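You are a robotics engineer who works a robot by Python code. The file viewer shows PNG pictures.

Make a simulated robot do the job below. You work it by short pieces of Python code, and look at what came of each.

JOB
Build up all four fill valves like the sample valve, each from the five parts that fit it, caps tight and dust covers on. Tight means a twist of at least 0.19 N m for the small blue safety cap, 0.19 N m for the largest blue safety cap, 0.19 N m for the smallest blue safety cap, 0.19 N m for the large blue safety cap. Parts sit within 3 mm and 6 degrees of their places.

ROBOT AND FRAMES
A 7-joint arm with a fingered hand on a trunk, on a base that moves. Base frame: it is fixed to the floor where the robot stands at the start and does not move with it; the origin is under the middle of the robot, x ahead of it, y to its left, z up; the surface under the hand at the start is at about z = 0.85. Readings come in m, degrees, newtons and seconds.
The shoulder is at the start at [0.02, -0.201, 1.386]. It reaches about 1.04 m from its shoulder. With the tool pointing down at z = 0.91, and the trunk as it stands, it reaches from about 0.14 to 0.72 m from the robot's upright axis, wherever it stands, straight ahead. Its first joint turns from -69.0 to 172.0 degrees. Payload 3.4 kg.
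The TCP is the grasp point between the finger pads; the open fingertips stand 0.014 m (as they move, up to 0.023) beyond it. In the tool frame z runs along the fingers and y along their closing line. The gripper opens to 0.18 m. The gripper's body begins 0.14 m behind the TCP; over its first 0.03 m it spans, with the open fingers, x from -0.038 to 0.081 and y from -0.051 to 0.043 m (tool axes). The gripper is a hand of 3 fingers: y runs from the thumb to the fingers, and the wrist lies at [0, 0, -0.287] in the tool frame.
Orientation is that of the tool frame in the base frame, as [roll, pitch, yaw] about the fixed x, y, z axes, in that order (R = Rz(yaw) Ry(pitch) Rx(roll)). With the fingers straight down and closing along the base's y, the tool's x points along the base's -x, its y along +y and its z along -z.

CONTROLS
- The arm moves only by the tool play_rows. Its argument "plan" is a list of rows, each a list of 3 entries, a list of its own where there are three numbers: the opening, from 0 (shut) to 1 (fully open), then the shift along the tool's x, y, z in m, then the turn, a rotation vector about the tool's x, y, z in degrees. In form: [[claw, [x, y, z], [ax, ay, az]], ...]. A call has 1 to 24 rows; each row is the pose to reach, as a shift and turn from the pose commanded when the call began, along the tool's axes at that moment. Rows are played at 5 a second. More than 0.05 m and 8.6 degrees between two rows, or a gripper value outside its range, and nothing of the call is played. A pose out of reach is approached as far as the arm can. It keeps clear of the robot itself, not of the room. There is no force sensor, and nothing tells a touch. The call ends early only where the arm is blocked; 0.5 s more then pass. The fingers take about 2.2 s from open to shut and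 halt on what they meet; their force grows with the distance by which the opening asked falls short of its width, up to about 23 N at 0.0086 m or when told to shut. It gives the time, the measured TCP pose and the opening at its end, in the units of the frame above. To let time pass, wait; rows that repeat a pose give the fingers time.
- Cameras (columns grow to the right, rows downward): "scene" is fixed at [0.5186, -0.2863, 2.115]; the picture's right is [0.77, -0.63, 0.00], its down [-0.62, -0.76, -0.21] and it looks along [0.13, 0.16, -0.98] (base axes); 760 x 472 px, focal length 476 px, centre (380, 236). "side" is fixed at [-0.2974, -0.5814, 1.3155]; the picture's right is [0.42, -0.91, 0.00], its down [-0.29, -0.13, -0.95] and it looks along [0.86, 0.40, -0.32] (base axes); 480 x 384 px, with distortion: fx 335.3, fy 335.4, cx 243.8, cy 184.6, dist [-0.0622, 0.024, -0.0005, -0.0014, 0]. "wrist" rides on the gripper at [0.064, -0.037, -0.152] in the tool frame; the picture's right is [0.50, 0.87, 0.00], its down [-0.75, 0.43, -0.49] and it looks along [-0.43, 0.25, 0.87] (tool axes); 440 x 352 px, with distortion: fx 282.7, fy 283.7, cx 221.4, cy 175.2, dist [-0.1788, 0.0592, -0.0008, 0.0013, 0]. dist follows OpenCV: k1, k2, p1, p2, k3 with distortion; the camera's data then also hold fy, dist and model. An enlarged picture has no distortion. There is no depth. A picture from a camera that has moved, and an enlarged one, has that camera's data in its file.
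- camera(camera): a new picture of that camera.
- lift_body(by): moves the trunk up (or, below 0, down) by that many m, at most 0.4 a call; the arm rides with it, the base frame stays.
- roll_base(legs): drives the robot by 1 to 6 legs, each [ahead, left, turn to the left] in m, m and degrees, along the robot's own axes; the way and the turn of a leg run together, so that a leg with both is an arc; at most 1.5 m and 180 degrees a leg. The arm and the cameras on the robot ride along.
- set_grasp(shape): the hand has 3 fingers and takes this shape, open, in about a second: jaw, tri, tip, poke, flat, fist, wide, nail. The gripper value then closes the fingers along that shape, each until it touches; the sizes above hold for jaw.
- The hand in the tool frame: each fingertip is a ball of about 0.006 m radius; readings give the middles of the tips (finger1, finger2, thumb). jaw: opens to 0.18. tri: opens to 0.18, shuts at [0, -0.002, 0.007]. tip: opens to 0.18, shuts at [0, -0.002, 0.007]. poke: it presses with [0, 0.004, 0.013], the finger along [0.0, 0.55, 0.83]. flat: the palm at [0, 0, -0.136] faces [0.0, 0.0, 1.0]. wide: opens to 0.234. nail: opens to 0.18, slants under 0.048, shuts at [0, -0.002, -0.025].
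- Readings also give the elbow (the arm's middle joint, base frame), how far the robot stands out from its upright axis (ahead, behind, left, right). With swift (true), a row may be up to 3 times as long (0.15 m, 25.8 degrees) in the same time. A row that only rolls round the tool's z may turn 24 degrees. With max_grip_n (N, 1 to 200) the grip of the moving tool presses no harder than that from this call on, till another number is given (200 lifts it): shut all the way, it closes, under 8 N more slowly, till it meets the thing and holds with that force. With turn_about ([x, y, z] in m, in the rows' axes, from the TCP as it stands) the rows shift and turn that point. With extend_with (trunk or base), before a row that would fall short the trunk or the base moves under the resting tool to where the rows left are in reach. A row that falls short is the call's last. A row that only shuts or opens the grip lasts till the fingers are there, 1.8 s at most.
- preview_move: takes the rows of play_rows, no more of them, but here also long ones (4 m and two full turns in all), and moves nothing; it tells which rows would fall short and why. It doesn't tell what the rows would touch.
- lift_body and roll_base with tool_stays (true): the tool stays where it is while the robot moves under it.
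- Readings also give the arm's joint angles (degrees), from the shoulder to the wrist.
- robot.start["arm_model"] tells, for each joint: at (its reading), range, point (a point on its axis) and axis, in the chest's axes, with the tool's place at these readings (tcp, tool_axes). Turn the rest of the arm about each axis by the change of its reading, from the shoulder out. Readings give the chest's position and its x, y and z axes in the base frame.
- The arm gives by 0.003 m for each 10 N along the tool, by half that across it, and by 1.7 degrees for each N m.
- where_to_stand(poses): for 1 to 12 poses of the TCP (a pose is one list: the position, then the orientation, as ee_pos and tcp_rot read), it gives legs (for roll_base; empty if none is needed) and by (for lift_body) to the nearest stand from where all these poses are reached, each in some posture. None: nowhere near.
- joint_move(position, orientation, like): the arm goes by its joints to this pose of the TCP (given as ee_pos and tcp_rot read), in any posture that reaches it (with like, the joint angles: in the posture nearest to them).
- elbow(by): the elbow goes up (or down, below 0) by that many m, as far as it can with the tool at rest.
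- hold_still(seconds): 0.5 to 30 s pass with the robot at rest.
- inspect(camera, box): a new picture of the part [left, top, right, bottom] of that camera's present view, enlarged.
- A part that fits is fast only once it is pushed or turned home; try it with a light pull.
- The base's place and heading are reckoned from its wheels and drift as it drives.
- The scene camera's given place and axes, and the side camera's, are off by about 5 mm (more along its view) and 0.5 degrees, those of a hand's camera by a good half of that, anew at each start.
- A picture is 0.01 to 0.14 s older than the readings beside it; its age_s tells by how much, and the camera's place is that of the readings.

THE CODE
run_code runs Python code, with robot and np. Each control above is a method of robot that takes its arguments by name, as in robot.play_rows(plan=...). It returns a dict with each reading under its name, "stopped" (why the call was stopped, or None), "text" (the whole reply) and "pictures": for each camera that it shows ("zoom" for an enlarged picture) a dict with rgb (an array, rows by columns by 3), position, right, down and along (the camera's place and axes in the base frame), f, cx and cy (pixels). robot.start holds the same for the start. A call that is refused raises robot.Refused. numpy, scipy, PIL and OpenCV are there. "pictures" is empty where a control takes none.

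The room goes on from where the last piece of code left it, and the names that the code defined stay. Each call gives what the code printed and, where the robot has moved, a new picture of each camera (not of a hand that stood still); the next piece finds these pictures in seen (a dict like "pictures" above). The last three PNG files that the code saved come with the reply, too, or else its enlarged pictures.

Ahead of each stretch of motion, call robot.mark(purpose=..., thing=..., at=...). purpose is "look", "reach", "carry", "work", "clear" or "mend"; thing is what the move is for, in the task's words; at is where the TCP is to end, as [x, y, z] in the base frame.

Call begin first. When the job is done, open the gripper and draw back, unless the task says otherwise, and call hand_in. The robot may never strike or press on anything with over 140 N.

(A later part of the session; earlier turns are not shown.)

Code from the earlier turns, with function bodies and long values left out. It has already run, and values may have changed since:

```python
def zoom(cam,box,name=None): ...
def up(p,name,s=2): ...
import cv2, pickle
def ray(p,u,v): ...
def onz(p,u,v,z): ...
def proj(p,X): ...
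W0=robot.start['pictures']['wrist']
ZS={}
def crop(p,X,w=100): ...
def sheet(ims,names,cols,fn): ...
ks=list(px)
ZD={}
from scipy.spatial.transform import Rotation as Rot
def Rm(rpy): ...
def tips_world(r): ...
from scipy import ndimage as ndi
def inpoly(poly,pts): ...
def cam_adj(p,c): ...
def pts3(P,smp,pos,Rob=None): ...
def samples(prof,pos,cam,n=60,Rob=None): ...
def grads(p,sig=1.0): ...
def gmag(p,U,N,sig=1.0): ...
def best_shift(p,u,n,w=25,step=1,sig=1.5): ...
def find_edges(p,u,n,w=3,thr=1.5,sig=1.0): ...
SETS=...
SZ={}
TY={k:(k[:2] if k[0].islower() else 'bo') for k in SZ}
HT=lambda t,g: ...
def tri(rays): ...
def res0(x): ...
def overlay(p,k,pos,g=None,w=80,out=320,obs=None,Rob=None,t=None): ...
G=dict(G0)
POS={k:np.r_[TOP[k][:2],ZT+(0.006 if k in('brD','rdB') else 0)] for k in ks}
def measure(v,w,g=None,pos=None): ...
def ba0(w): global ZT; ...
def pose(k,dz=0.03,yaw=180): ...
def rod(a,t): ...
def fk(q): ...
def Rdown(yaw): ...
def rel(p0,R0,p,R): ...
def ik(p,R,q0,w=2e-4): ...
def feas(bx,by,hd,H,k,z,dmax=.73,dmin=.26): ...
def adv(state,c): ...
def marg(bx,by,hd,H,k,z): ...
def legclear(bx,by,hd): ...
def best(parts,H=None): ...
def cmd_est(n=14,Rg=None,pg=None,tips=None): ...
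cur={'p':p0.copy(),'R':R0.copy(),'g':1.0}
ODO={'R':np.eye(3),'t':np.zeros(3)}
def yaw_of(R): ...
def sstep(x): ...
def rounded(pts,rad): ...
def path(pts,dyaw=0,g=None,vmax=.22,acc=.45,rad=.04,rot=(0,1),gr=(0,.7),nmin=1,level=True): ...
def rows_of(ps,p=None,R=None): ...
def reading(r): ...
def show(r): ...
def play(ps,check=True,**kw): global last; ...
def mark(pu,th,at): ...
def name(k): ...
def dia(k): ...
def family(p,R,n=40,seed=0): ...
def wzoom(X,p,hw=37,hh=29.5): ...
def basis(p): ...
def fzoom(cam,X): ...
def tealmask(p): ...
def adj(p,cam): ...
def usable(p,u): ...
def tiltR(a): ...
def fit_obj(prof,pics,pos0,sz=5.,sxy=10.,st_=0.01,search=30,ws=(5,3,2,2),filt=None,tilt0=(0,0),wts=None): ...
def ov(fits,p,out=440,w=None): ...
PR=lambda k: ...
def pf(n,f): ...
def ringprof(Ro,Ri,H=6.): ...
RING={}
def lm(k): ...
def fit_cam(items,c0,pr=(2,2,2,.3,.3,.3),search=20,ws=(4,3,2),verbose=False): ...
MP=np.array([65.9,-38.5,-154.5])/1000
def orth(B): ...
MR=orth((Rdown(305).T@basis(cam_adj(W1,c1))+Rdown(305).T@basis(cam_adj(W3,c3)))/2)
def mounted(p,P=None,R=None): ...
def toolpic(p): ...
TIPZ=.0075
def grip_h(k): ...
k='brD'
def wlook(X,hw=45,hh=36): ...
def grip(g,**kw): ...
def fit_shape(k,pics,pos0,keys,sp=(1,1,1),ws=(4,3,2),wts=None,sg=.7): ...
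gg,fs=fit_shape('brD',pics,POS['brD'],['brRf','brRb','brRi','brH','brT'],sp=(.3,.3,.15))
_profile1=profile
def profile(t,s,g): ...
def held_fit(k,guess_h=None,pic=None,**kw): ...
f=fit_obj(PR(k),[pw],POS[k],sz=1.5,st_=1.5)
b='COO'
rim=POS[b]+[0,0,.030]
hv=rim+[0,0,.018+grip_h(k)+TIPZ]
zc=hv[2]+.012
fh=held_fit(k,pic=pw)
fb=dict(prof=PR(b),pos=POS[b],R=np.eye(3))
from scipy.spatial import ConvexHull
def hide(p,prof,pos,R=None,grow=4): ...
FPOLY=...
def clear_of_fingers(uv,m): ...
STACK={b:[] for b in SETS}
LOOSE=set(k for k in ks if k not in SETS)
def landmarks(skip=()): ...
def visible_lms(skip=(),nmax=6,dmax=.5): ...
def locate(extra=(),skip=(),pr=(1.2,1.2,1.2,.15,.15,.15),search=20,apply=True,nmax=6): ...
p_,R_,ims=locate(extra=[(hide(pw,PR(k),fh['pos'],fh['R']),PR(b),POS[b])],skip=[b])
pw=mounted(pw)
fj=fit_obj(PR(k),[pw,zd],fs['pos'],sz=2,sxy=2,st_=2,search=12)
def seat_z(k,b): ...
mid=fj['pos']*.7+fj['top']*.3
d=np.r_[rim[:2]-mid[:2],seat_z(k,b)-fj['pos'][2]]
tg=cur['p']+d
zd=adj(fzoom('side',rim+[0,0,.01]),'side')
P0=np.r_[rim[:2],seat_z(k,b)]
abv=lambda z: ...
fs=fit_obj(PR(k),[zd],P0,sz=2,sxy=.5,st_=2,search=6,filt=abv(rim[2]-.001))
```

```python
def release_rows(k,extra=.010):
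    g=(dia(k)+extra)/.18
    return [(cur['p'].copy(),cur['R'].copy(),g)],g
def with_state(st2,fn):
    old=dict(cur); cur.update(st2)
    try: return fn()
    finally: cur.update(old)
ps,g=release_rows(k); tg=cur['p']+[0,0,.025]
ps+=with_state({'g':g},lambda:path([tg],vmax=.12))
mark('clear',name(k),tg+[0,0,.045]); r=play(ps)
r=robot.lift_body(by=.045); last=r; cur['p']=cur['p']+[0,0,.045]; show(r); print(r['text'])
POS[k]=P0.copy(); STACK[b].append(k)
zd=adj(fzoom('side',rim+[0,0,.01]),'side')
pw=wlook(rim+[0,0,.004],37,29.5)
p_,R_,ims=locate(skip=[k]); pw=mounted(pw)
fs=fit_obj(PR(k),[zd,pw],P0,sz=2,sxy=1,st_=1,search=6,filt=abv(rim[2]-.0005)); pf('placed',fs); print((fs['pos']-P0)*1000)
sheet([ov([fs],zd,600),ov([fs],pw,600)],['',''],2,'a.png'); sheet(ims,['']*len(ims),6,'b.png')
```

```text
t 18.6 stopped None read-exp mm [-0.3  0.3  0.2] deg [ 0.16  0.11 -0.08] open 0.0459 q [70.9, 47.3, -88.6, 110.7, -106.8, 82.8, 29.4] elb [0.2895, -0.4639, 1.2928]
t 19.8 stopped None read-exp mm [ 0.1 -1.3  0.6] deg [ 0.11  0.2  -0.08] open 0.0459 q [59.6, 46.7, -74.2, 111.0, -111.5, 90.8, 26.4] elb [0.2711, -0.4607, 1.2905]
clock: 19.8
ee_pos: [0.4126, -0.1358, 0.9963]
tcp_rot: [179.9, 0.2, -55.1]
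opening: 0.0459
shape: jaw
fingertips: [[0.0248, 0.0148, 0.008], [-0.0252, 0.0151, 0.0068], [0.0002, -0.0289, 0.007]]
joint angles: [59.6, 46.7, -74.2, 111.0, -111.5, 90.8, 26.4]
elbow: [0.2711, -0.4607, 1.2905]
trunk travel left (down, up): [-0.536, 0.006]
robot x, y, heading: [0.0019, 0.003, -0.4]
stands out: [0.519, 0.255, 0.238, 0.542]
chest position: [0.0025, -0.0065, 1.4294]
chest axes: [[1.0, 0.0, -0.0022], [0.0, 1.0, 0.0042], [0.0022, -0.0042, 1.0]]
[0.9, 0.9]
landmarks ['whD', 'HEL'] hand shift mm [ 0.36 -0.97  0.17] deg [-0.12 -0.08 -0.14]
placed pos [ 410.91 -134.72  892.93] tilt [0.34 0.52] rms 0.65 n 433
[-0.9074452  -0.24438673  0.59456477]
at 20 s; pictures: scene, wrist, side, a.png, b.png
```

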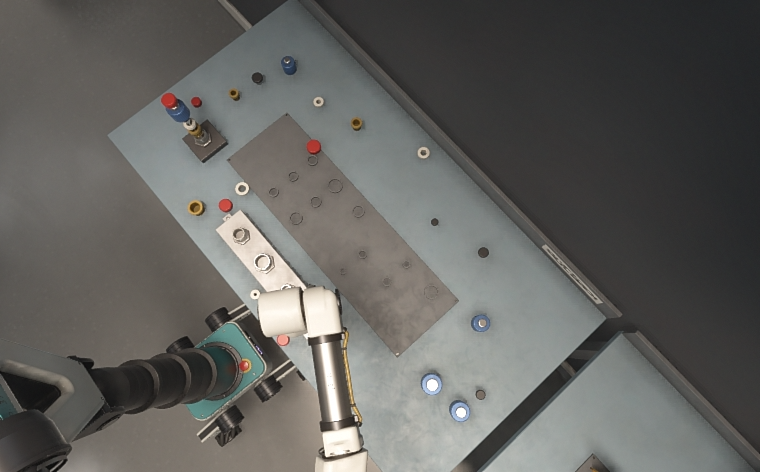

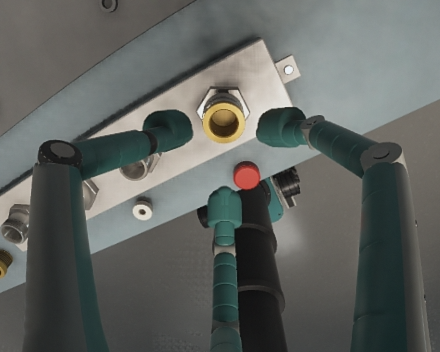

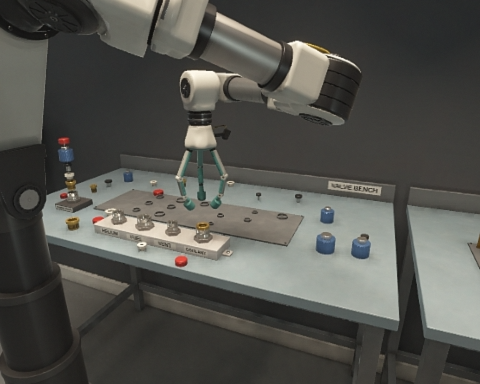

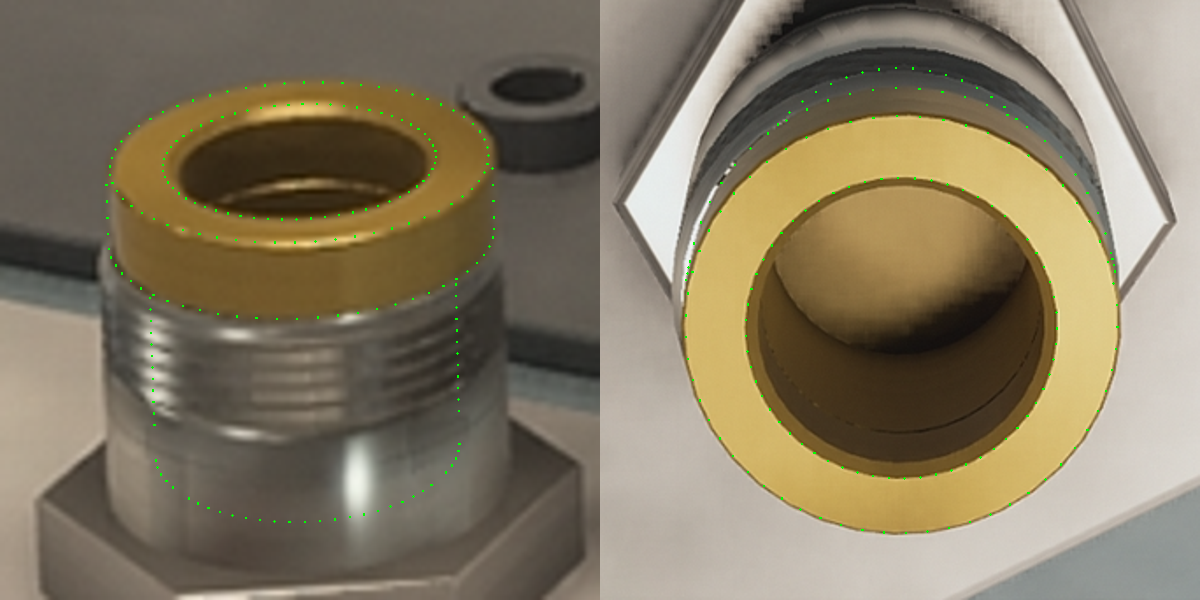

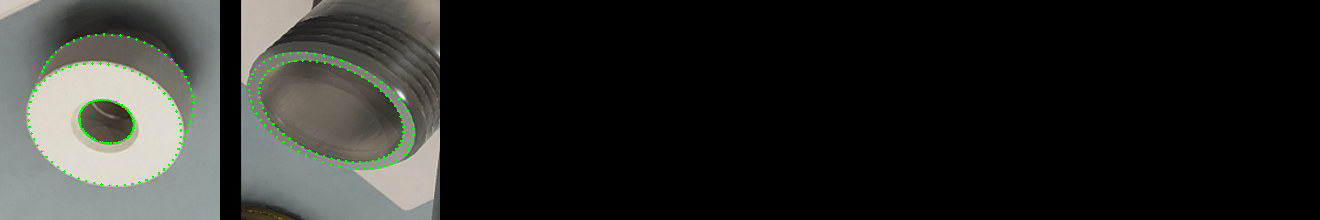

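```python
POS[k]=fs['top']-[0,0,G['brH']/1000]
cur['R']=Rdown(305); cur['dR']=np.eye(3)
def mounted(p,P=None,R=None):
    P=cur['p'] if P is None else P; R=cur['dR']@cur['R'] if R is None else R
    grads(p); grads(p,1.5); tealmask(p)
    q=dict(p); q['position']=P+R@MP; q['right'],q['down'],q['along']=(R@MR).T; return q
def locate(extra=(),skip=(),pr=(1.2,1.2,1.2,.12,.12,.12),search=20,nmax=6,yaw=False):
    cur['dR']=np.eye(3)
    L=visible_lms(skip,nmax); items=[(wlook(T-[0,0,.004],37,29.5),prof,X) for d,a,prof,X,T in L]+[(mounted(a),b,c) for a,b,c in extra]
    if not items: print('no landmarks'); return []
    c=fit_cam(items,np.zeros(6),pr=pr,search=search,verbose=True)
    q=cam_adj(items[0][0],c); R=basis(q)@MR.T; p=q['position']-R@MP
    rv=np.degrees(Rot.from_matrix(R@cur['R'].T).as_rotvec())
    print('landmarks',[l[1] for l in L],'hand shift mm',((p-cur['p'])*1000).round(2),'deg',rv.round(2))
    ims=[ov([dict(prof=prof,pos=X,R=np.eye(3))],cam_adj(pp,c),220) for pp,prof,X in items]
    if yaw: cur['R']=Rot.from_euler('z',rv[2],degrees=True).as_matrix()@cur['R']
    cur['p']=p; cur['dR']=R@cur['R'].T
    return ims
STAND=np.array([0.,0.,0.])
def leg_to(x,y,h):
    th=np.radians(h-STAND[2]); c,s=np.cos(np.radians(STAND[2])),np.sin(np.radians(STAND[2]))
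    d=np.array([[c,s],[-s,c]])@(np.array([x,y])-STAND[:2])
    V=np.array([[np.sin(th)/th,-(1-np.cos(th))/th],[(1-np.cos(th))/th,np.sin(th)/th]]) if abs(th)>1e-6 else np.eye(2)
    a=np.linalg.solve(V,d); return [float(a[0]),float(a[1]),float(h-STAND[2])]
leg=leg_to(.05,.375,35); print(leg)
mark('reach',name('brB'),cur['p'])
r=robot.roll_base(legs=[leg],tool_stays=True); last=r; show(r); print(r['text'])
```

```text
[0.16297265752245765, 0.3479940592475229, 35.0]
t 28.2 stopped None read-exp mm [ 4.9  2.2 -0.2] deg [0.19 0.26 0.9 ] open 0.0459 q [51.6, 133.5, -113.0, 107.3, -70.7, 35.3, -42.1] elb [0.1974, -0.1368, 1.5722]
clock: 28.2
ee_pos: [0.4178, -0.1332, 0.9957]
tcp_rot: [179.9, 0.3, -54.1]
opening: 0.0459
shape: jaw
fingertips: [[0.0248, 0.0148, 0.008], [-0.0252, 0.0151, 0.0068], [0.0002, -0.0289, 0.007]]
joint angles: [51.6, 133.5, -113.0, 107.3, -70.7, 35.3, -42.1]
elbow: [0.1974, -0.1368, 1.5722]
trunk travel left (down, up): [-0.536, 0.007]
robot x, y, heading: [0.0516, 0.3715, 35.5]
stands out: [0.289, 0.28, 0.248, 0.736]
chest position: [0.0545, 0.3646, 1.4296]
chest axes: [[0.8109, 0.5851, 0.0015], [-0.5851, 0.8109, 0.0062], [0.0024, -0.0059, 1.0]]
at 28 s; pictures: scene, wrist, side
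```

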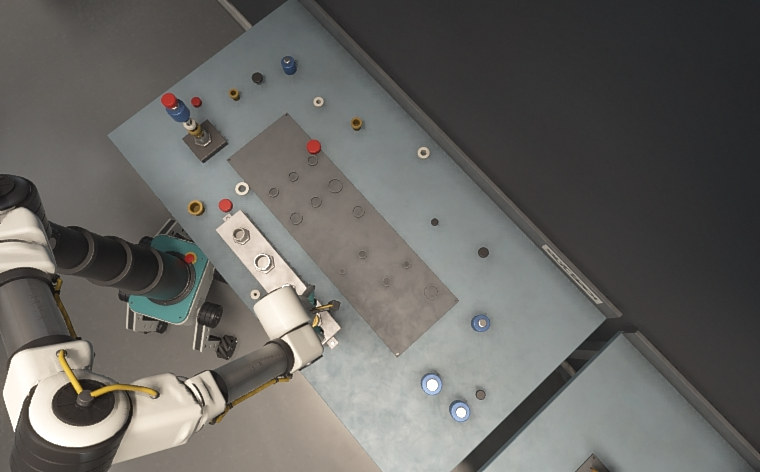

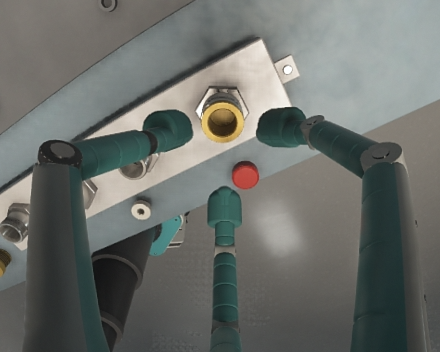

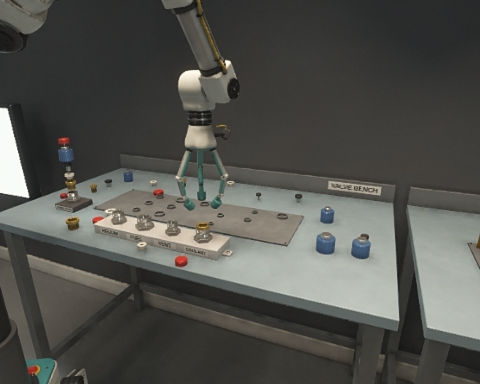

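```python
ims=locate(pr=(3,3,1.5,.15,.15,.5),yaw=True); sheet(ims,['']*len(ims),6,'b.png')
RB=Rot.from_rotvec(np.radians([.11,.2,-.1])).as_matrix()   # steady offset of the turn reading
def set_odo(r):
    a=yaw_of(cur['R'])-(r['tcp_rot'][2]+.1); ODO['R']=Rot.from_euler('z',a,degrees=True).as_matrix()
    ODO['t']=cur['p']-ODO['R']@np.array(r['ee_pos']); ODO['t'][2]=0
    x,y,h=r['robot x, y, heading']; b=ODO['R']@np.array([x-.0019,y-.003,0])+ODO['t']
    STAND[:]=b[0],b[1],h+.4+(a+180)%360-180; print('stand',STAND.round(3),'odo',ODO['t'].round(4),round((a+180)%360-180,2))
set_odo(last)
def prev(wps,yaw=None):
    """preview along way points: (x,y,z[,yaw])"""
    ps=[]; y=yaw_of(cur['R']) if yaw is None else yaw
    for w in wps:
        if len(w)>3: y=w[3]
        ps.append((np.array(w[:3],float),Rdown(y),cur['g']))
    return robot.preview_move(plan=rows_of(ps))['text'].split('\nfingertips')[0]
def at(k,z,yaw=None): return [*POS[k][:2],z]+([] if yaw is None else [yaw])
for k_,b_ in (('brB','HEL'),('whA','HEL'),('brA','VEN'),('whD','VEN'),('brC','FUE'),('whC','FUE'),('bkA','FUE')):
    zg=POS[k_][2]+grip_h(k_)+TIPZ
    print(k_,prev([at(k_,.97),at(k_,zg),at(k_,.975),at(b_,.975),at(b_,.925)]))
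```

```text
[0.9, 0.8]
landmarks ['whD', 'HEL'] hand shift mm [-0.97 -1.1   0.02] deg [-0.04 -0.13  0.05]
stand [ 0.052  0.371 34.948] odo [-0.0036  0.0036  0.    ] -0.95
brB every row is in reach
whA every row is in reach
brA every row is in reach
whD every row is in reach
brC every row is in reach
whC every row is in reach
bkA every row is in reach
at 28 s; pictures: scene, wrist, side, b.png
```

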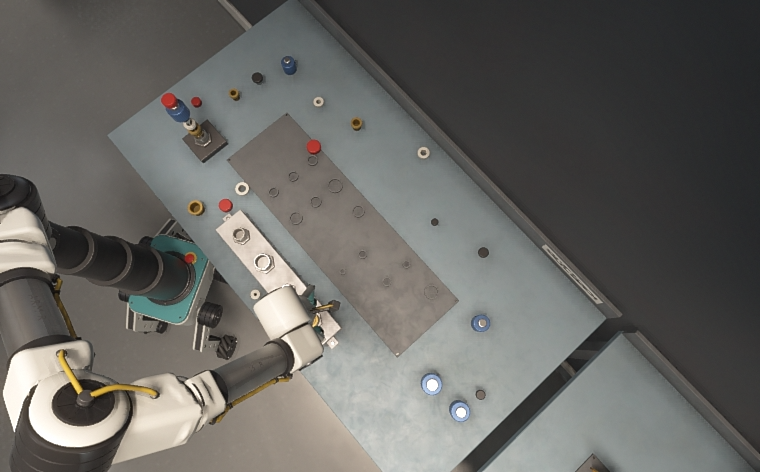

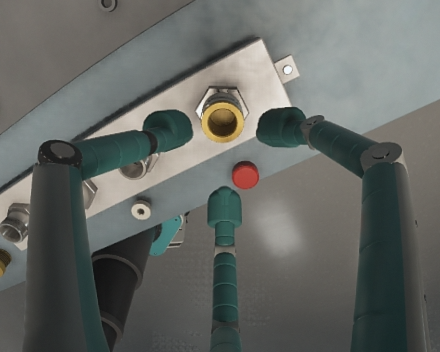

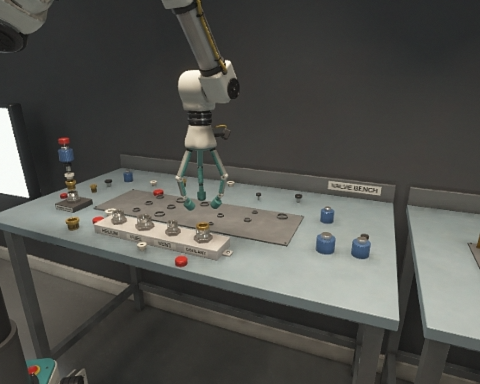

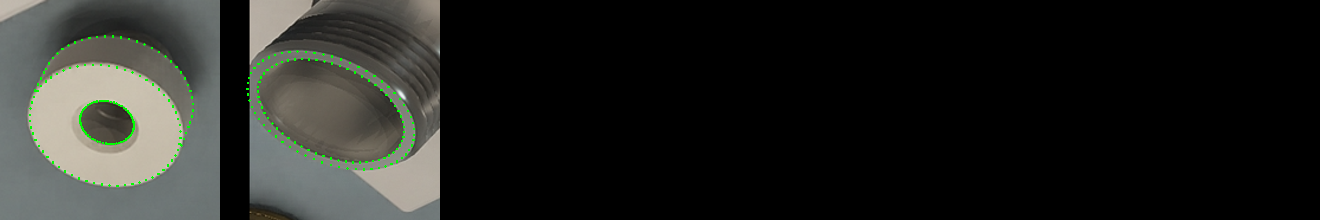

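```python
SAMPLE=np.array([.4754,.4543])
MANI=dict(c=np.array([.405,.0122]),ax=np.array([-.0467,.9989]),hl=.205,hw=.04,z=.8865)
def hand_balls(p,R,op,held=None):
    B=[]; r0=op/2+.006
    for a in (30,150,270):
        e=np.array([np.cos(np.radians(a)),np.sin(np.radians(a)),0]); z=np.array([0,0,1.])
        for out,dz,r in ((0,.0075,.006),(.010,.008,.012),(.016,0,.0135),(.025,-.021,.010),(.031,-.046,.008),(.037,-.072,.011)):
            B.append((*(p+R@(e*(r0+out)+z*dz)),r))
    B.append((*(p+R@[0,0,-.16]),.052)); B.append((*(p+R@[.068,-.04,-.168]),.026)); B.append((*(p+R@[0,0,-.287]),.075))
    if held:
        rr=dia(held)/2
        for a in np.arange(6)*np.pi/3: B.append((p[0]+(rr-.004)*np.cos(a),p[1]+(rr-.004)*np.sin(a),p[2]-TIPZ-grip_h(held)+.004,.004))
    return np.array(B)
def obstacles(skip=()):
    O=[('sample',*SAMPLE,.027,1.10),('samplebase',*SAMPLE,.062,.877)]
    for a in LOOSE: O.append((a,*POS[a][:2],dia(a)/2,POS[a][2]+HT(TY[a],G)))
    for a in RING: O.append((a,*RING[a]['pos'][:2],RING[a]['Ro']/1000,.8616))
    for b in SETS:
        t=STACK[b][-1] if STACK[b] else b
        O.append((b,*POS[b][:2],(.0145 if len(STACK[b])<4 else .0196)+.002*SZ[b],POS[t][2]+HT(TY[t],G)))
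    return [o for o in O if o[0] not in skip]
def clearance(ps,held=None,skip=(),table=False):
    O=obstacles(skip); worst={}
    pts=[(cur['p'],cur['R'],cur['g'])]+list(ps); dense=[]
    for a,b in zip(pts,pts[1:]):
        for t in (.33,.66,1): dense.append((a[0]*(1-t)+b[0]*t,b[1],a[2]*(1-t)+b[2]*t))
    for p,R,g in dense:
        B=hand_balls(p,R,dia(held)-.003 if held else g*.18,held)
        D={n:(np.hypot(np.maximum(np.hypot(B[:,0]-x,B[:,1]-y)-r,0),np.maximum(B[:,2]-z,0))-B[:,3]).min() for n,x,y,r,z in O}
        q=B[:,:2]-MANI['c']; a=np.abs(q@MANI['ax']); c=np.abs(q@[MANI['ax'][1],-MANI['ax'][0]])
        D['manifold']=(np.sqrt(np.maximum(a-MANI['hl'],0)**2+np.maximum(c-MANI['hw'],0)**2+np.maximum(B[:,2]-MANI['z'],0)**2)-B[:,3]).min()
        xs=.9835-.047*B[:,1]
        D['splash']=(np.hypot(np.maximum(xs-B[:,0],0),np.maximum(B[:,2]-.927,0))-B[:,3]).min()
        D['wall']=(xs+.028-B[:,0]-B[:,3]).min()
        for n,v in D.items(): worst[n]=min(worst.get(n,9),v)
    w=sorted(worst.items(),key=lambda x:x[1])[:3]
    return w[0][1],' '.join('%s %.0f'%(n,v*1000) for n,v in w)
def top_z(k): return POS[k][2]+HT(TY[k],G)
def grasp_p(k): return POS[k]+[0,0,grip_h(k)+TIPZ]
def hover_p(k): return np.r_[POS[k][:2],top_z(k)+.030]
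def reach_plan(k,dyaw=0,via=(),zc=None,pre=(),rad=.04,extra=.011):
    hv=hover_p(k); s=pre[-1] if pre else (cur['p'],cur['R'],cur['g'])
    zc=zc or max(s[0][2]+.035,hv[2]+.03)
    pts=([np.r_[s[0][:2],zc]] if zc>s[0][2]+.004 else [])+[np.r_[v[:2],v[2] if len(v)>2 else zc] for v in via]+[np.r_[hv[:2],min(zc,hv[2]+.05)],hv]
    ps=with_state(dict(p=s[0],R=s[1],g=s[2]),lambda:path(pts,dyaw=dyaw,g=(dia(k)+extra)/.18,rad=rad,rot=(.12,.95),gr=(.25,.7)))
    return list(pre)+ps
def look_part(k,search=40,sz=.8,fn='a.png'):
    """measure the part under the hand: the fixed cameras say if it has moved, the wrist camera where it lies under the fingers"""
    cur['dR']=np.eye(3)
    pw=wlook(np.r_[POS[k][:2],top_z(k)-.008],45,36)
    f=fit_obj(PR(k),[pw],POS[k],sz=sz,search=search)
    zd=adj(fzoom('side',np.r_[POS[k][:2],top_z(k)]),'side')
    f0=dict(prof=PR(k),pos=POS[k],R=np.eye(3))
    print(k,'seen - mapped mm',((f['pos']-POS[k])*1000).round(2),'rms %.2f n %d'%(f['rms'],f['n']))
    sheet([ov([f],pw,500),ov([f0],zd,500,w=110)],['',''],2,fn)
    return f
k='brB'; ps=reach_plan(k,zc=cur['p'][2]); print(len(ps),clearance(ps))
mark('reach',name(k),ps[-1][0]); r=play(ps); f=look_part(k)
```

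```text
16 (np.float64(0.018761176830544048), 'brB 19 COO 52 VEN 61')
t 32.9 stopped None read-exp mm [3.5 0.2 1.4] deg [ 0.05  0.28 -0.1 ] open 0.0437 q [57.4, 57.3, -69.4, 44.1, -96.8, 72.5, -15.3] elb [0.5276, 0.0874, 1.3139]
brB seen - mapped mm [-2.41 -0.6  -0.13] rms 0.30 n 249
at 33 s; pictures: scene, wrist, side, a.png
```

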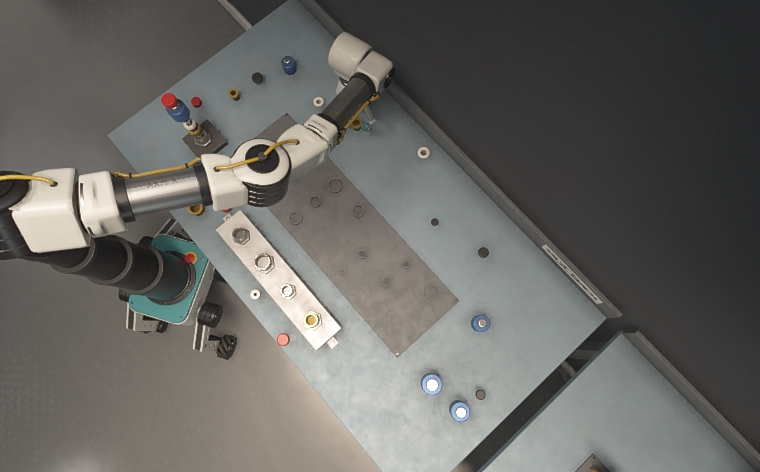

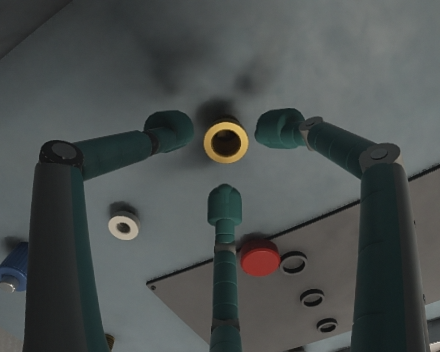

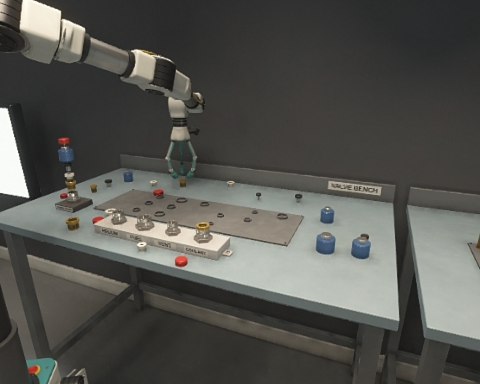

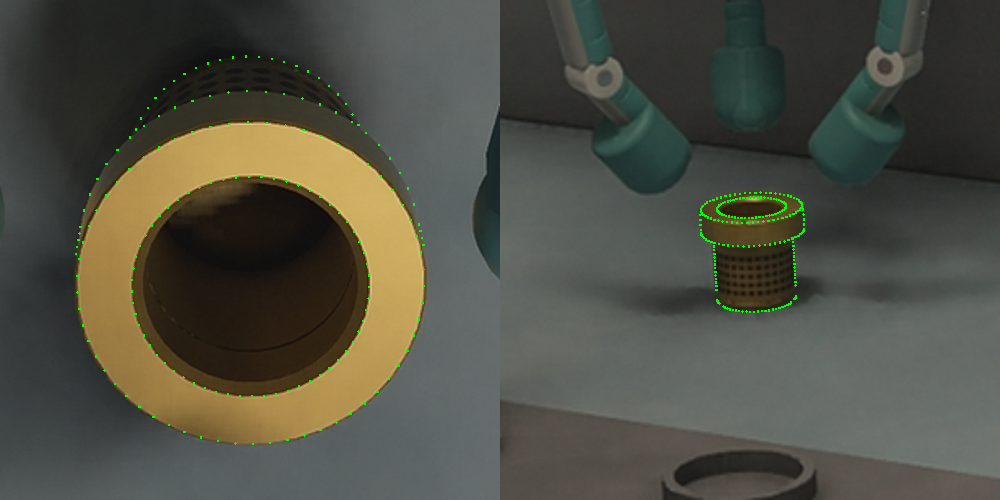

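```python
GC=np.array([0,.0009,0])
def grip_h(k):
    return {'br':G['brH']-3.4,'wh':G['whH']-3.2,'bk':G['bkH']-3.8,'bl':24,'rd':11.5}[TY[k]]/1000
def descend(k,f,vmax=.09,dz=0):
    cur['p']=cur['p']-(f['pos']-POS[k])
    gp=grasp_p(k)-cur['R']@GC+[0,0,dz]
    ps=path([np.r_[gp[:2],cur['p'][2]-.012],gp],rad=.006,vmax=vmax,acc=.22)
    print('clear',clearance(ps,skip=[k])[1])
    mark('reach',name(k),gp); play(ps)
    pw=wlook(np.r_[POS[k][:2],top_z(k)-.008],45,36)
    f=fit_obj(PR(k),[pw],POS[k],sz=.8,search=16); e=(f['pos']-POS[k])*1000
    print('at the grasp: seen - expected',e.round(2),'rms %.2f n %d'%(f['rms'],f['n']))
    if np.hypot(*e[:2])>2 or abs(e[2])>1.6 or f['rms']>1 or f['n']<80:
        ov([f],pw,600).save('a.png'); raise RuntimeError('part not as expected')
    return f
def close_on(k,n=10):
    r=grip(0,max_grip_n=n); print('tips',r['fingertips'])
    if not dia(k)-.009<r['opening']<dia(k)+.001: raise RuntimeError('opening')
    LOOSE.discard(k)
def target_of(b): return STACK[b][-1] if STACK[b] else b
def carry_plan(k,b,dyaw=0,via=(),gap=.018,zc=None,rad=.05,vmax=.22):
    t=target_of(b); hv=np.r_[POS[t][:2],top_z(t)+gap+grip_h(k)+TIPZ]-Rdown(yaw_of(cur['R'])+dyaw)@GC
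    zc=zc or hv[2]+.012
    pts=[np.r_[cur['p'][:2],zc]]+[np.r_[v[:2],v[2] if len(v)>2 else zc] for v in via]+[np.r_[hv[:2],zc],hv]
    ps=path(pts,dyaw=dyaw,rad=[rad]+[.06]*len(via)+[.012],rot=(.15,.92),vmax=vmax)
    print(len(ps),'rows; clear',clearance(ps,held=k)[1]); return ps
def look_place(k,b,side=True,search=24,use_lm=True):
    """with the part over the body: the hand's pose from the landmarks, then the held part from two cameras"""
    t=target_of(b); cur['dR']=np.eye(3); T=np.r_[POS[t][:2],top_z(t)]
    Hh=HT(TY[k],G); P0=cur['p']+cur['R']@GC-[0,0,TIPZ+grip_h(k)]
    big=60 if TY[k]=='bl' else 45
    pk=wlook(P0+[0,0,Hh-.006],big,big*.8); pt=wlook(T,45,36)
    fh=fit_obj(PR(k),[pk],P0,sz=1.5,sxy=2,st_=1.5,search=20); tool=cur['R'].T@(fh['top']-cur['p'])
    print('held top in tool',(tool*1000).round(2),'tilt',fh['tilt'].round(2),'rms %.2f n %d'%(fh['rms'],fh['n']))
    pt=hide(pt,PR(k),fh['pos'],fh['R'])
    ims=locate(extra=[(pt,PR(t),POS[t])],skip=[t],pr=(2,2,1,.12,.12,.12),search=search,nmax=6 if use_lm else 0)
    pk=mounted(pk); pt=mounted(pt); Rw=cur['dR']@cur['R']; P1=cur['p']+Rw@tool-[0,0,Hh]
    zd=adj(fzoom('side',(T+P1+[0,0,Hh])/2),'side')
    f1=fit_obj(PR(k),[pk],P1,sz=1.5,sxy=2,st_=1.5,search=0)
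    print('wrist only: bottom',((f1['pos']-T)*1000).round(2),'top',((f1['top']-T)*1000).round(2))
    fj=f1
    if side:
        f2=fit_obj(PR(k),[zd],P1,sz=1.5,sxy=.7,st_=1.5,search=6)
        print('side only: bottom',((f2['pos']-T)*1000).round(2),'top',((f2['top']-T)*1000).round(2),'rms %.2f n %d'%(f2['rms'],f2['n']))
        fj=fit_obj(PR(k),[pk,zd],P1,sz=1.5,sxy=2,st_=1.5,search=0)
        print('joint: bottom',((fj['pos']-T)*1000).round(2),'top',((fj['top']-T)*1000).round(2),'tilt',fj['tilt'].round(2),'rms %.2f'%fj['rms'])
    ft=dict(prof=PR(t),pos=POS[t],R=np.eye(3))
    sheet([ov([fj],pk,480),ov([ft],pt,480),ov([fj,ft],zd,480)],['']*3,3,'a.png'); sheet(ims,['']*len(ims),7,'b.png')
    return fj
descend(k,f); close_on(k); b='HEL'
ps=carry_plan(k,b); mark('carry',name(k),ps[-1][0]); play(ps); fj=look_place(k,b)
```

```text
clear rdB 63 wall 67 splash 76
t 34.3 stopped None read-exp mm [ 0.8  0.7 -0.4] deg [ 0.13  0.34 -0.1 ] open 0.0437 q [55.5, 55.3, -69.4, 41.0, -96.3, 70.1, -16.8] elb [0.528, 0.1005, 1.3017]
at the grasp: seen - expected [ 0.45 -0.82  0.35] rms 0.31 n 258
t 35.6 stopped None read-exp mm [ 1.   0.5 -0.7] deg [ 0.13  0.34 -0.1 ] open 0.0296 q [55.5, 55.3, -69.4, 41.0, -96.4, 70.1, -16.8] elb [0.528, 0.1005, 1.3017]
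tips [[0.0149, 0.0097, 0.007], [-0.0174, 0.0099, 0.0073], [-0.0004, -0.0189, 0.0061]]
15 rows; clear HEL 18 manifold 47 FUE 53
t 40.1 stopped None read-exp mm [ 0.5  1.8 -0.4] deg [ 0.11  0.2  -0.1 ] open 0.0274 q [40.6, 104.4, -84.0, 137.3, -116.6, 54.1, 42.4] elb [0.376, -0.1095, 1.4783]
held top in tool [-0.39  0.2   2.76] tilt [-0.02  0.77] rms 0.78 n 205
[1.2, 0.7, 0.7, 0.7, 0.8]
landmarks ['FUE', 'whC', 'whD', 'brC'] hand shift mm [-0.53  1.26 -0.67] deg [-0.05  0.04  0.13]
wrist only: bottom [-0.62  1.85 18.65] top [-0.22  2.   49.34]
side only: bottom [-0.17  2.23 18.41] top [-0.31  2.18 49.11] rms 0.47 n 200
joint: bottom [-0.6   1.9  18.45] top [-0.35  2.04 49.14] tilt [-0.26  0.47] rms 0.62
at 40 s; pictures: scene, wrist, side, a.png, b.png
```

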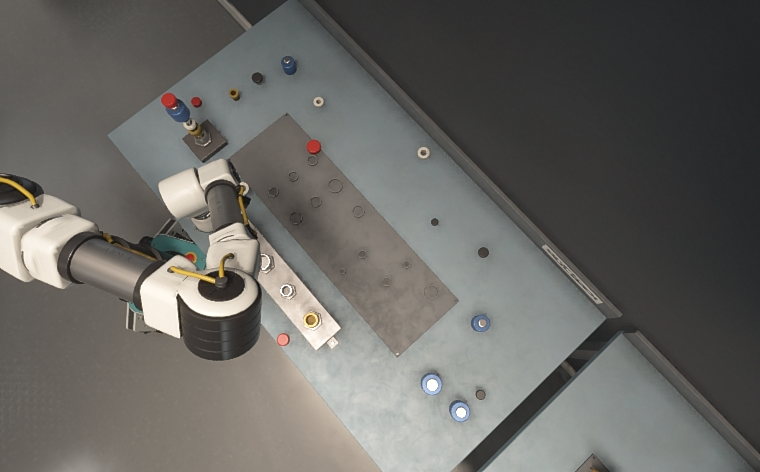

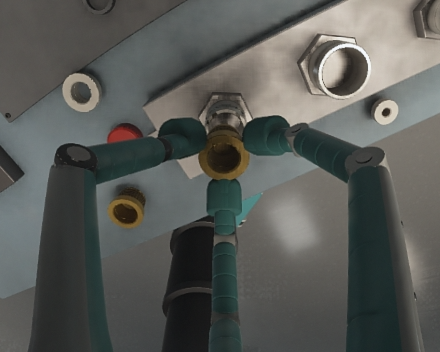

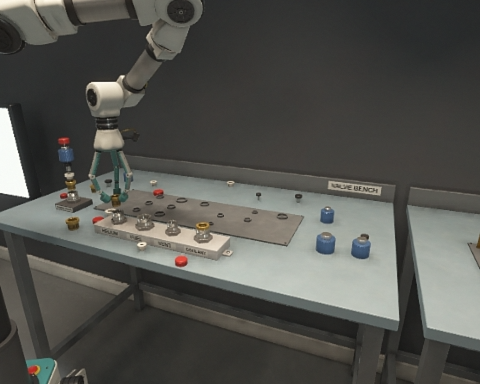

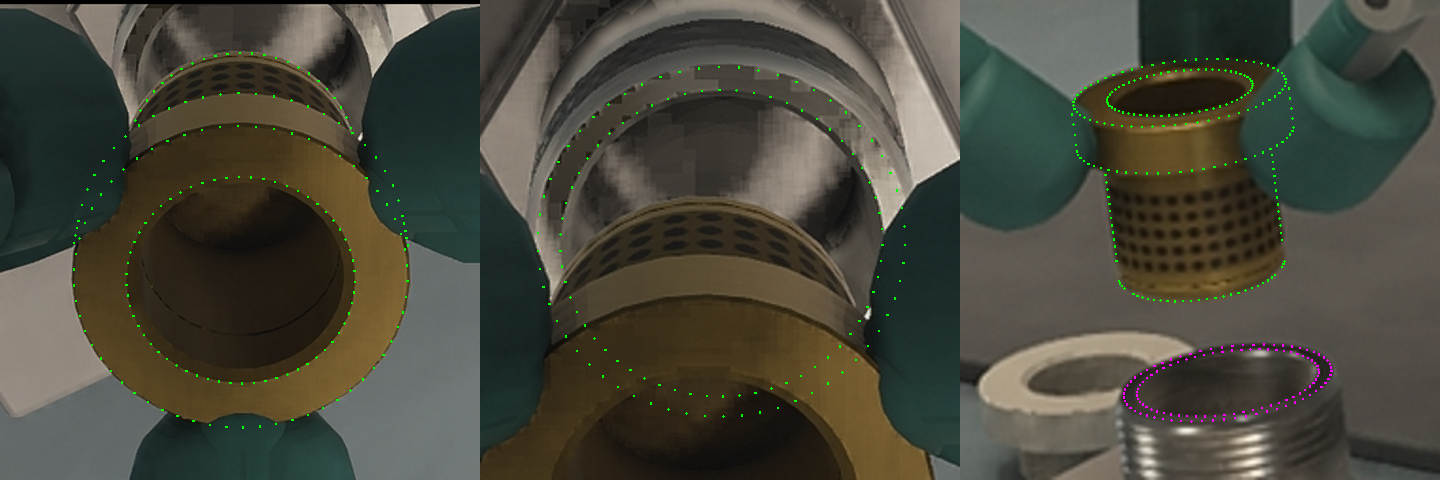

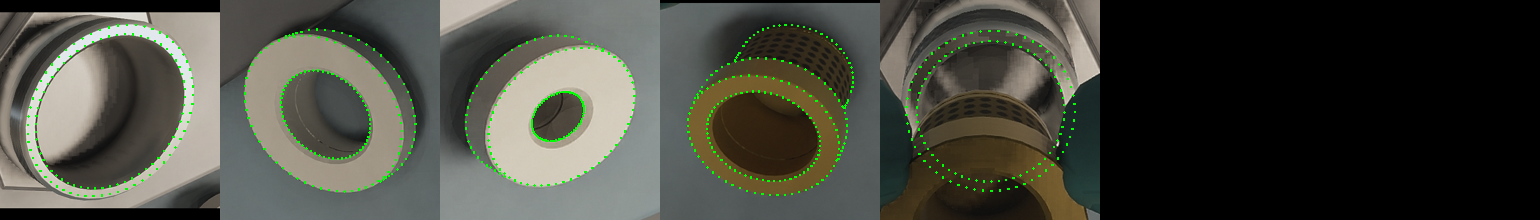

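```python
def seat_z(k,b):
    t=target_of(b); T={'br':8.0,'wh':G['whT']+.2,'bk':G['bkT']}[TY[k]]/1000
    return top_z(t)+T-HT(TY[k],G)
def insert(k,b,fj,above=.0003,vmax=.04):
    t=target_of(b); mid=fj['pos']*.7+fj['top']*.3
    d=np.r_[POS[t][:2]-mid[:2],seat_z(k,b)+above-fj['pos'][2]]; print('insert by',(d*1000).round(2))
    tg=cur['p']+d; gap=fj['pos'][2]-top_z(t)
    mark('carry',name(k),tg)
    play(path([np.r_[tg[:2],cur['p'][2]-gap*.45],tg],rad=.004,vmax=vmax,acc=.12))
    P0=np.r_[POS[t][:2],seat_z(k,b)]
    zd=adj(fzoom('side',np.r_[POS[t][:2],top_z(t)+.005]),'side')
    fs=fit_obj(PR(k),[zd],P0,sz=3,sxy=.3,st_=.3,search=8,filt=abv(top_z(t)-.0005))
    e=(fs['pos']-P0)*1000; print('in place, side view: off seat mm',e.round(2),'rms %.2f n %d'%(fs['rms'],fs['n']))
    ov([fs],zd,600,w=90).save('c.png')
    return e
def check_placed(k,b,sz=2):
    """after letting go: where the part sits, from the fixed cameras"""
    t=STACK[b][-2] if len(STACK[b])>1 else b
    zd=adj(fzoom('side',np.r_[POS[k][:2],top_z(k)]),'side'); zs=adj(fzoom('scene',np.r_[POS[k][:2],top_z(k)]),'scene')
    return zd,zs
def let_go(k,b):
    POS[k]=np.r_[POS[target_of(b)][:2],seat_z(k,b)]; STACK[b].append(k)
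    return release_rows(k)[0]
def go_next(k,b,k2,**kw):
    pre=let_go(k,b); ps=reach_plan(k2,pre=pre,**kw); print(len(ps),'rows; clear',with_state({'g':pre[0][2]},lambda:clearance(ps,skip=[b]))[1],'| own stack',with_state({'g':pre[0][2]},lambda:clearance(ps))[1])
    return ps
def play_next(k,k2,ps):
    pv=robot.preview_move(plan=rows_of([ps[i] for i in np.unique(np.linspace(0,len(ps)-1,min(24,len(ps))).round().astype(int))]))
    if 'every row is in reach' not in pv: raise RuntimeError(pv['text'])
    mark('clear',name(k),cur['p']); play(ps[:1],check=False)
    mark('reach',name(k2),ps[-1][0]); play(ps[1:],check=False)
e=insert(k,b,fj)
if abs(e[2])<1.5:
    ps=go_next(k,b,'whA'); play_next(k,'whA',ps); f=look_part('whA')
```

```text
insert by [  0.52  -1.95 -40.85]
t 41.8 stopped None read-exp mm [ 1.  -0.1  2.6] deg [ 0.11  0.2  -0.1 ] open 0.0277 q [38.5, 99.6, -86.8, 133.2, -121.8, 51.4, 45.4] elb [0.3972, -0.1027, 1.4558]
in place, side view: off seat mm [-0.47  0.55  1.15] rms 0.93 n 124
15 rows; clear whA 19 manifold 20 FUE 23 | own stack HEL 4 whA 19 manifold 20
t 43.1 stopped None read-exp mm [ 1.9 -0.1  1.3] deg [ 0.08  0.06 -0.1 ] open 0.0402 q [38.5, 99.6, -86.8, 133.2, -121.8, 51.4, 45.3] elb [0.3972, -0.1027, 1.4558]
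t 47.3 stopped None read-exp mm [ 1.7 -0.9  1.3] deg [ 0.08  0.06 -0.1 ] open 0.0394 q [58.9, 50.8, -71.9, 53.0, -101.7, 73.2, 0.8] elb [0.5378, 0.1276, 1.2988]
whA seen - mapped mm [0.36 0.51 0.8 ] rms 0.52 n 211
at 47 s; pictures: scene, wrist, side, c.png, a.png
```

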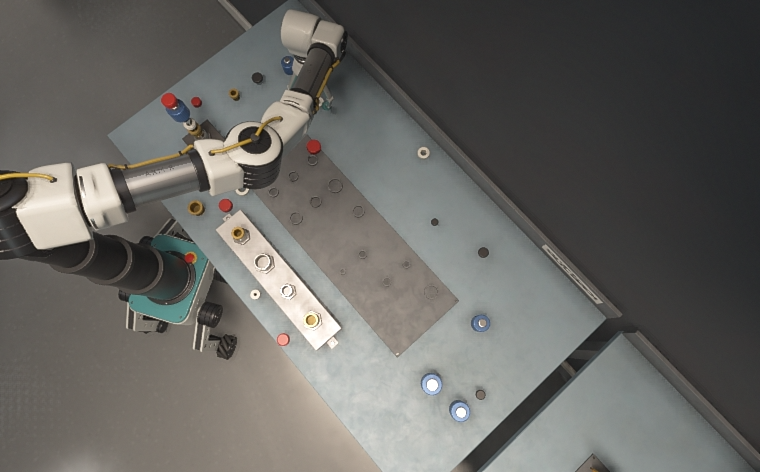

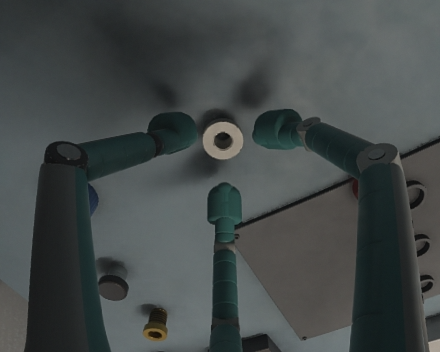

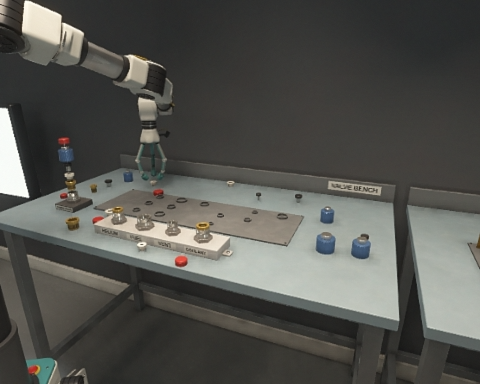

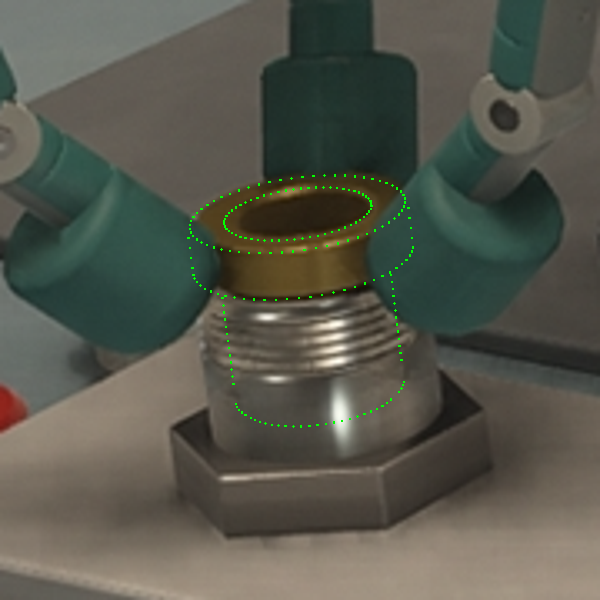

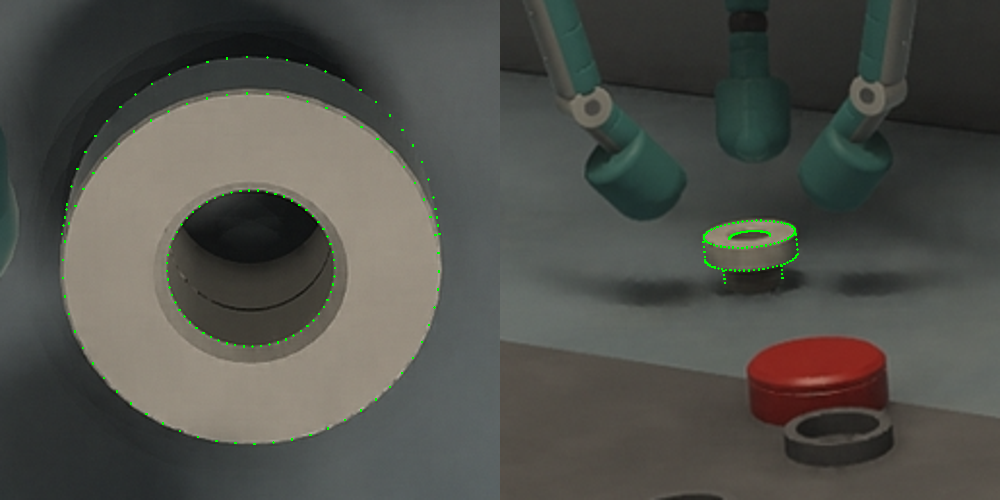

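```python
def settle(k,b,scene=True,sxy=1):
    """where a placed part sits, from the fixed cameras"""
    t=STACK[b][-2] if len(STACK[b])>1 else b; T=np.r_[POS[k][:2],top_z(k)]
    pics=[adj(fzoom('side',T),'side')]+([adj(fzoom('scene',T),'scene')] if scene else [])
    zlim=top_z(t)-.0005 if TY[k] in('br','wh','bk') else -1
    f=fit_obj(PR(k),pics,POS[k],sz=2,sxy=sxy if scene else .3,st_=.7,search=5,filt=abv(zlim))
    print(k,'sits: top - body axis mm',((f['top'][:2]-POS[b][:2])*1000).round(2),'top z %.2f'%(f['top'][2]*1000),'dz %.2f'%((f['top'][2]-T[2])*1000),'tilt',f['tilt'].round(1),'rms %.2f'%f['rms'])
    sheet([ov([f],p,400,w=70) for p in pics],['',''],2,'c.png')
    POS[k]=f['top']-[0,0,HT(TY[k],G)]
    return f
settle('brB','HEL')
k='whA'; old=dict(cur); pw=f['pics'][0]
ims=locate(extra=[(pw,PR(k),POS[k])],skip=[k]); sheet(ims,['']*len(ims),7,'b.png')
_profile2=profile
def profile(t,s,g):
    P,c,l=_profile2(t,s,g)
    if t=='wh': c=[4,6,7,8,-1]
    return P,c,l
G.update(whRf=12.5,whC=.35,whRi=4.35,whCi=.95)
pics=[mounted(pw),f['pics'][0] and adj(ZD['whA'],'side'),adj(ZS['whA'],'scene')]
gg,fs=fit_shape(k,pics,POS[k],['whRf','whRi','whH','whT','whCi'],sp=(.2,.2,.1))
sheet([ov([f_],p,500) for f_,p in zip(fs,pics)],['']*3,3,'a.png')
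```

```text
brB sits: top - body axis mm [0.39 0.24] top z 923.01 dz -0.45 tilt [-0.   0.5] rms 0.79
[0.7, 0.6]
landmarks ['brA'] hand shift mm [-0.06 -0.68 -0.36] deg [0.18 0.26 0.12]
{'whRf': 12.59, 'whRi': 4.32, 'whH': 17.7, 'whT': 7.07, 'whCi': 0.95} [[0.02, -0.03, -0.01], [-0.07, -0.01, -0.1], [0.03, 0.08, 0.01]] rms 0.6222794762166821
at 47 s; pictures: c.png, b.png, a.png
```

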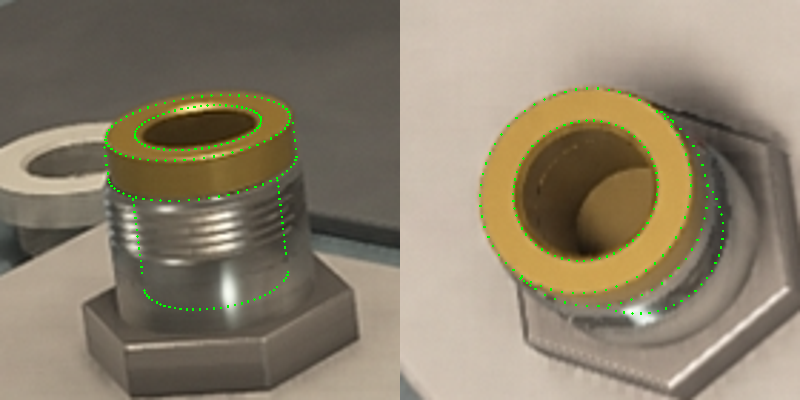

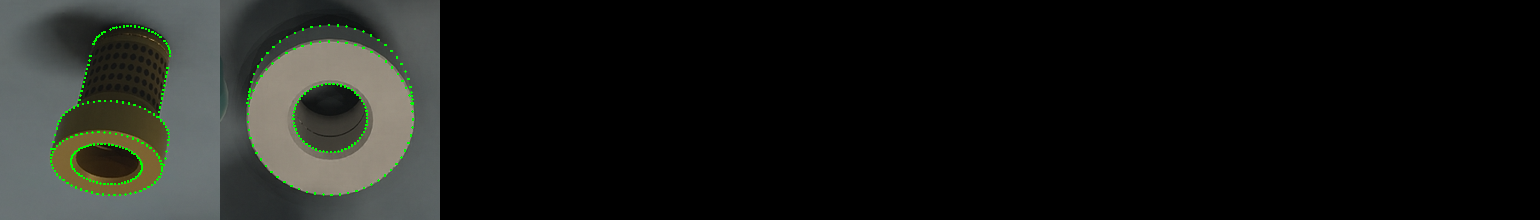

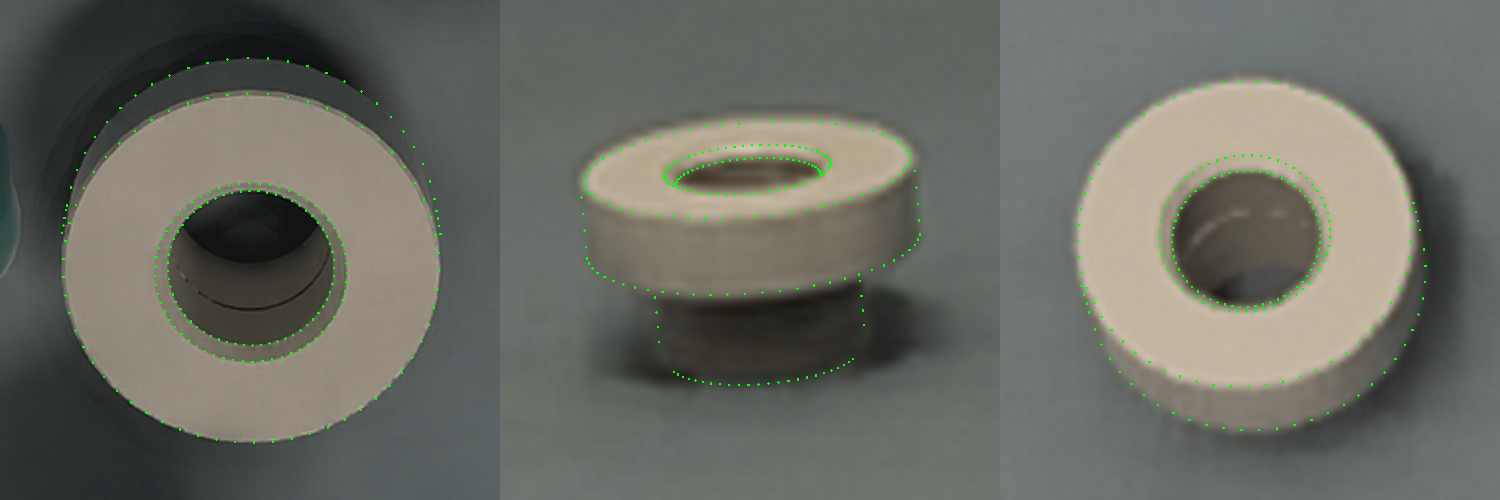

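```python
G.update(gg); G['whT']=7.3
f=fit_obj(PR(k),[mounted(pw)],POS[k],sz=.5,search=10); print((f['pos']-POS[k])*1000,f['rms'])
descend(k,f); close_on(k,8); b='HEL'
ps=carry_plan(k,b); mark('carry',name(k),ps[-1][0]); play(ps); fj=look_place(k,b)
```

```text
[-0.12272944  0.02948508 -0.35171779] 0.5472781774440768
clear rdB 80 blA 91 wall 103
t 48.5 stopped None read-exp mm [ 1.4 -1.   1.8] deg [ 0.11  0.2  -0.3 ] open 0.0394 q [57.4, 48.7, -72.0, 49.3, -101.6, 71.0, -0.9] elb [0.5382, 0.1414, 1.2879]
at the grasp: seen - expected [ 0.    0.53 -1.21] rms 0.49 n 308
t 49.8 stopped None read-exp mm [0.9 1.  0.4] deg [ 0.11  0.2  -0.3 ] open 0.0254 q [57.4, 48.7, -72.0, 49.3, -101.7, 70.9, -0.8] elb [0.535, 0.143, 1.2863]
tips [[0.0153, 0.01, 0.0065], [-0.0157, 0.0091, 0.0071], [-0.0005, -0.0172, 0.0074]]
15 rows; clear HEL 18 FUE 51 manifold 55
t 54.1 stopped None read-exp mm [1.6 1.4 0.7] deg [ 0.16  0.11 -0.1 ] open 0.0257 q [41.3, 104.0, -84.8, 136.7, -116.6, 54.0, 42.1] elb [0.3757, -0.1118, 1.478]
held top in tool [0.5  0.41 4.04] tilt [1.5  0.04] rms 0.47 n 246
[1.2, 0.7, 0.7, 0.7, 1.0]
landmarks ['FUE', 'whC', 'whD', 'brC'] hand shift mm [1.46 0.94 0.95] deg [-0.04  0.06  0.13]
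wrist only: bottom [ 2.14  1.28 19.27] top [ 2.17  0.8  36.96]
side only: bottom [ 1.79  1.42 18.6 ] top [ 1.74  0.98 36.3 ] rms 0.41 n 210
joint: bottom [ 1.77  1.48 18.6 ] top [ 1.88  0.91 36.3 ] tilt [1.83 0.36] rms 0.48
at 54 s; pictures: scene, wrist, side, a.png, b.png
```

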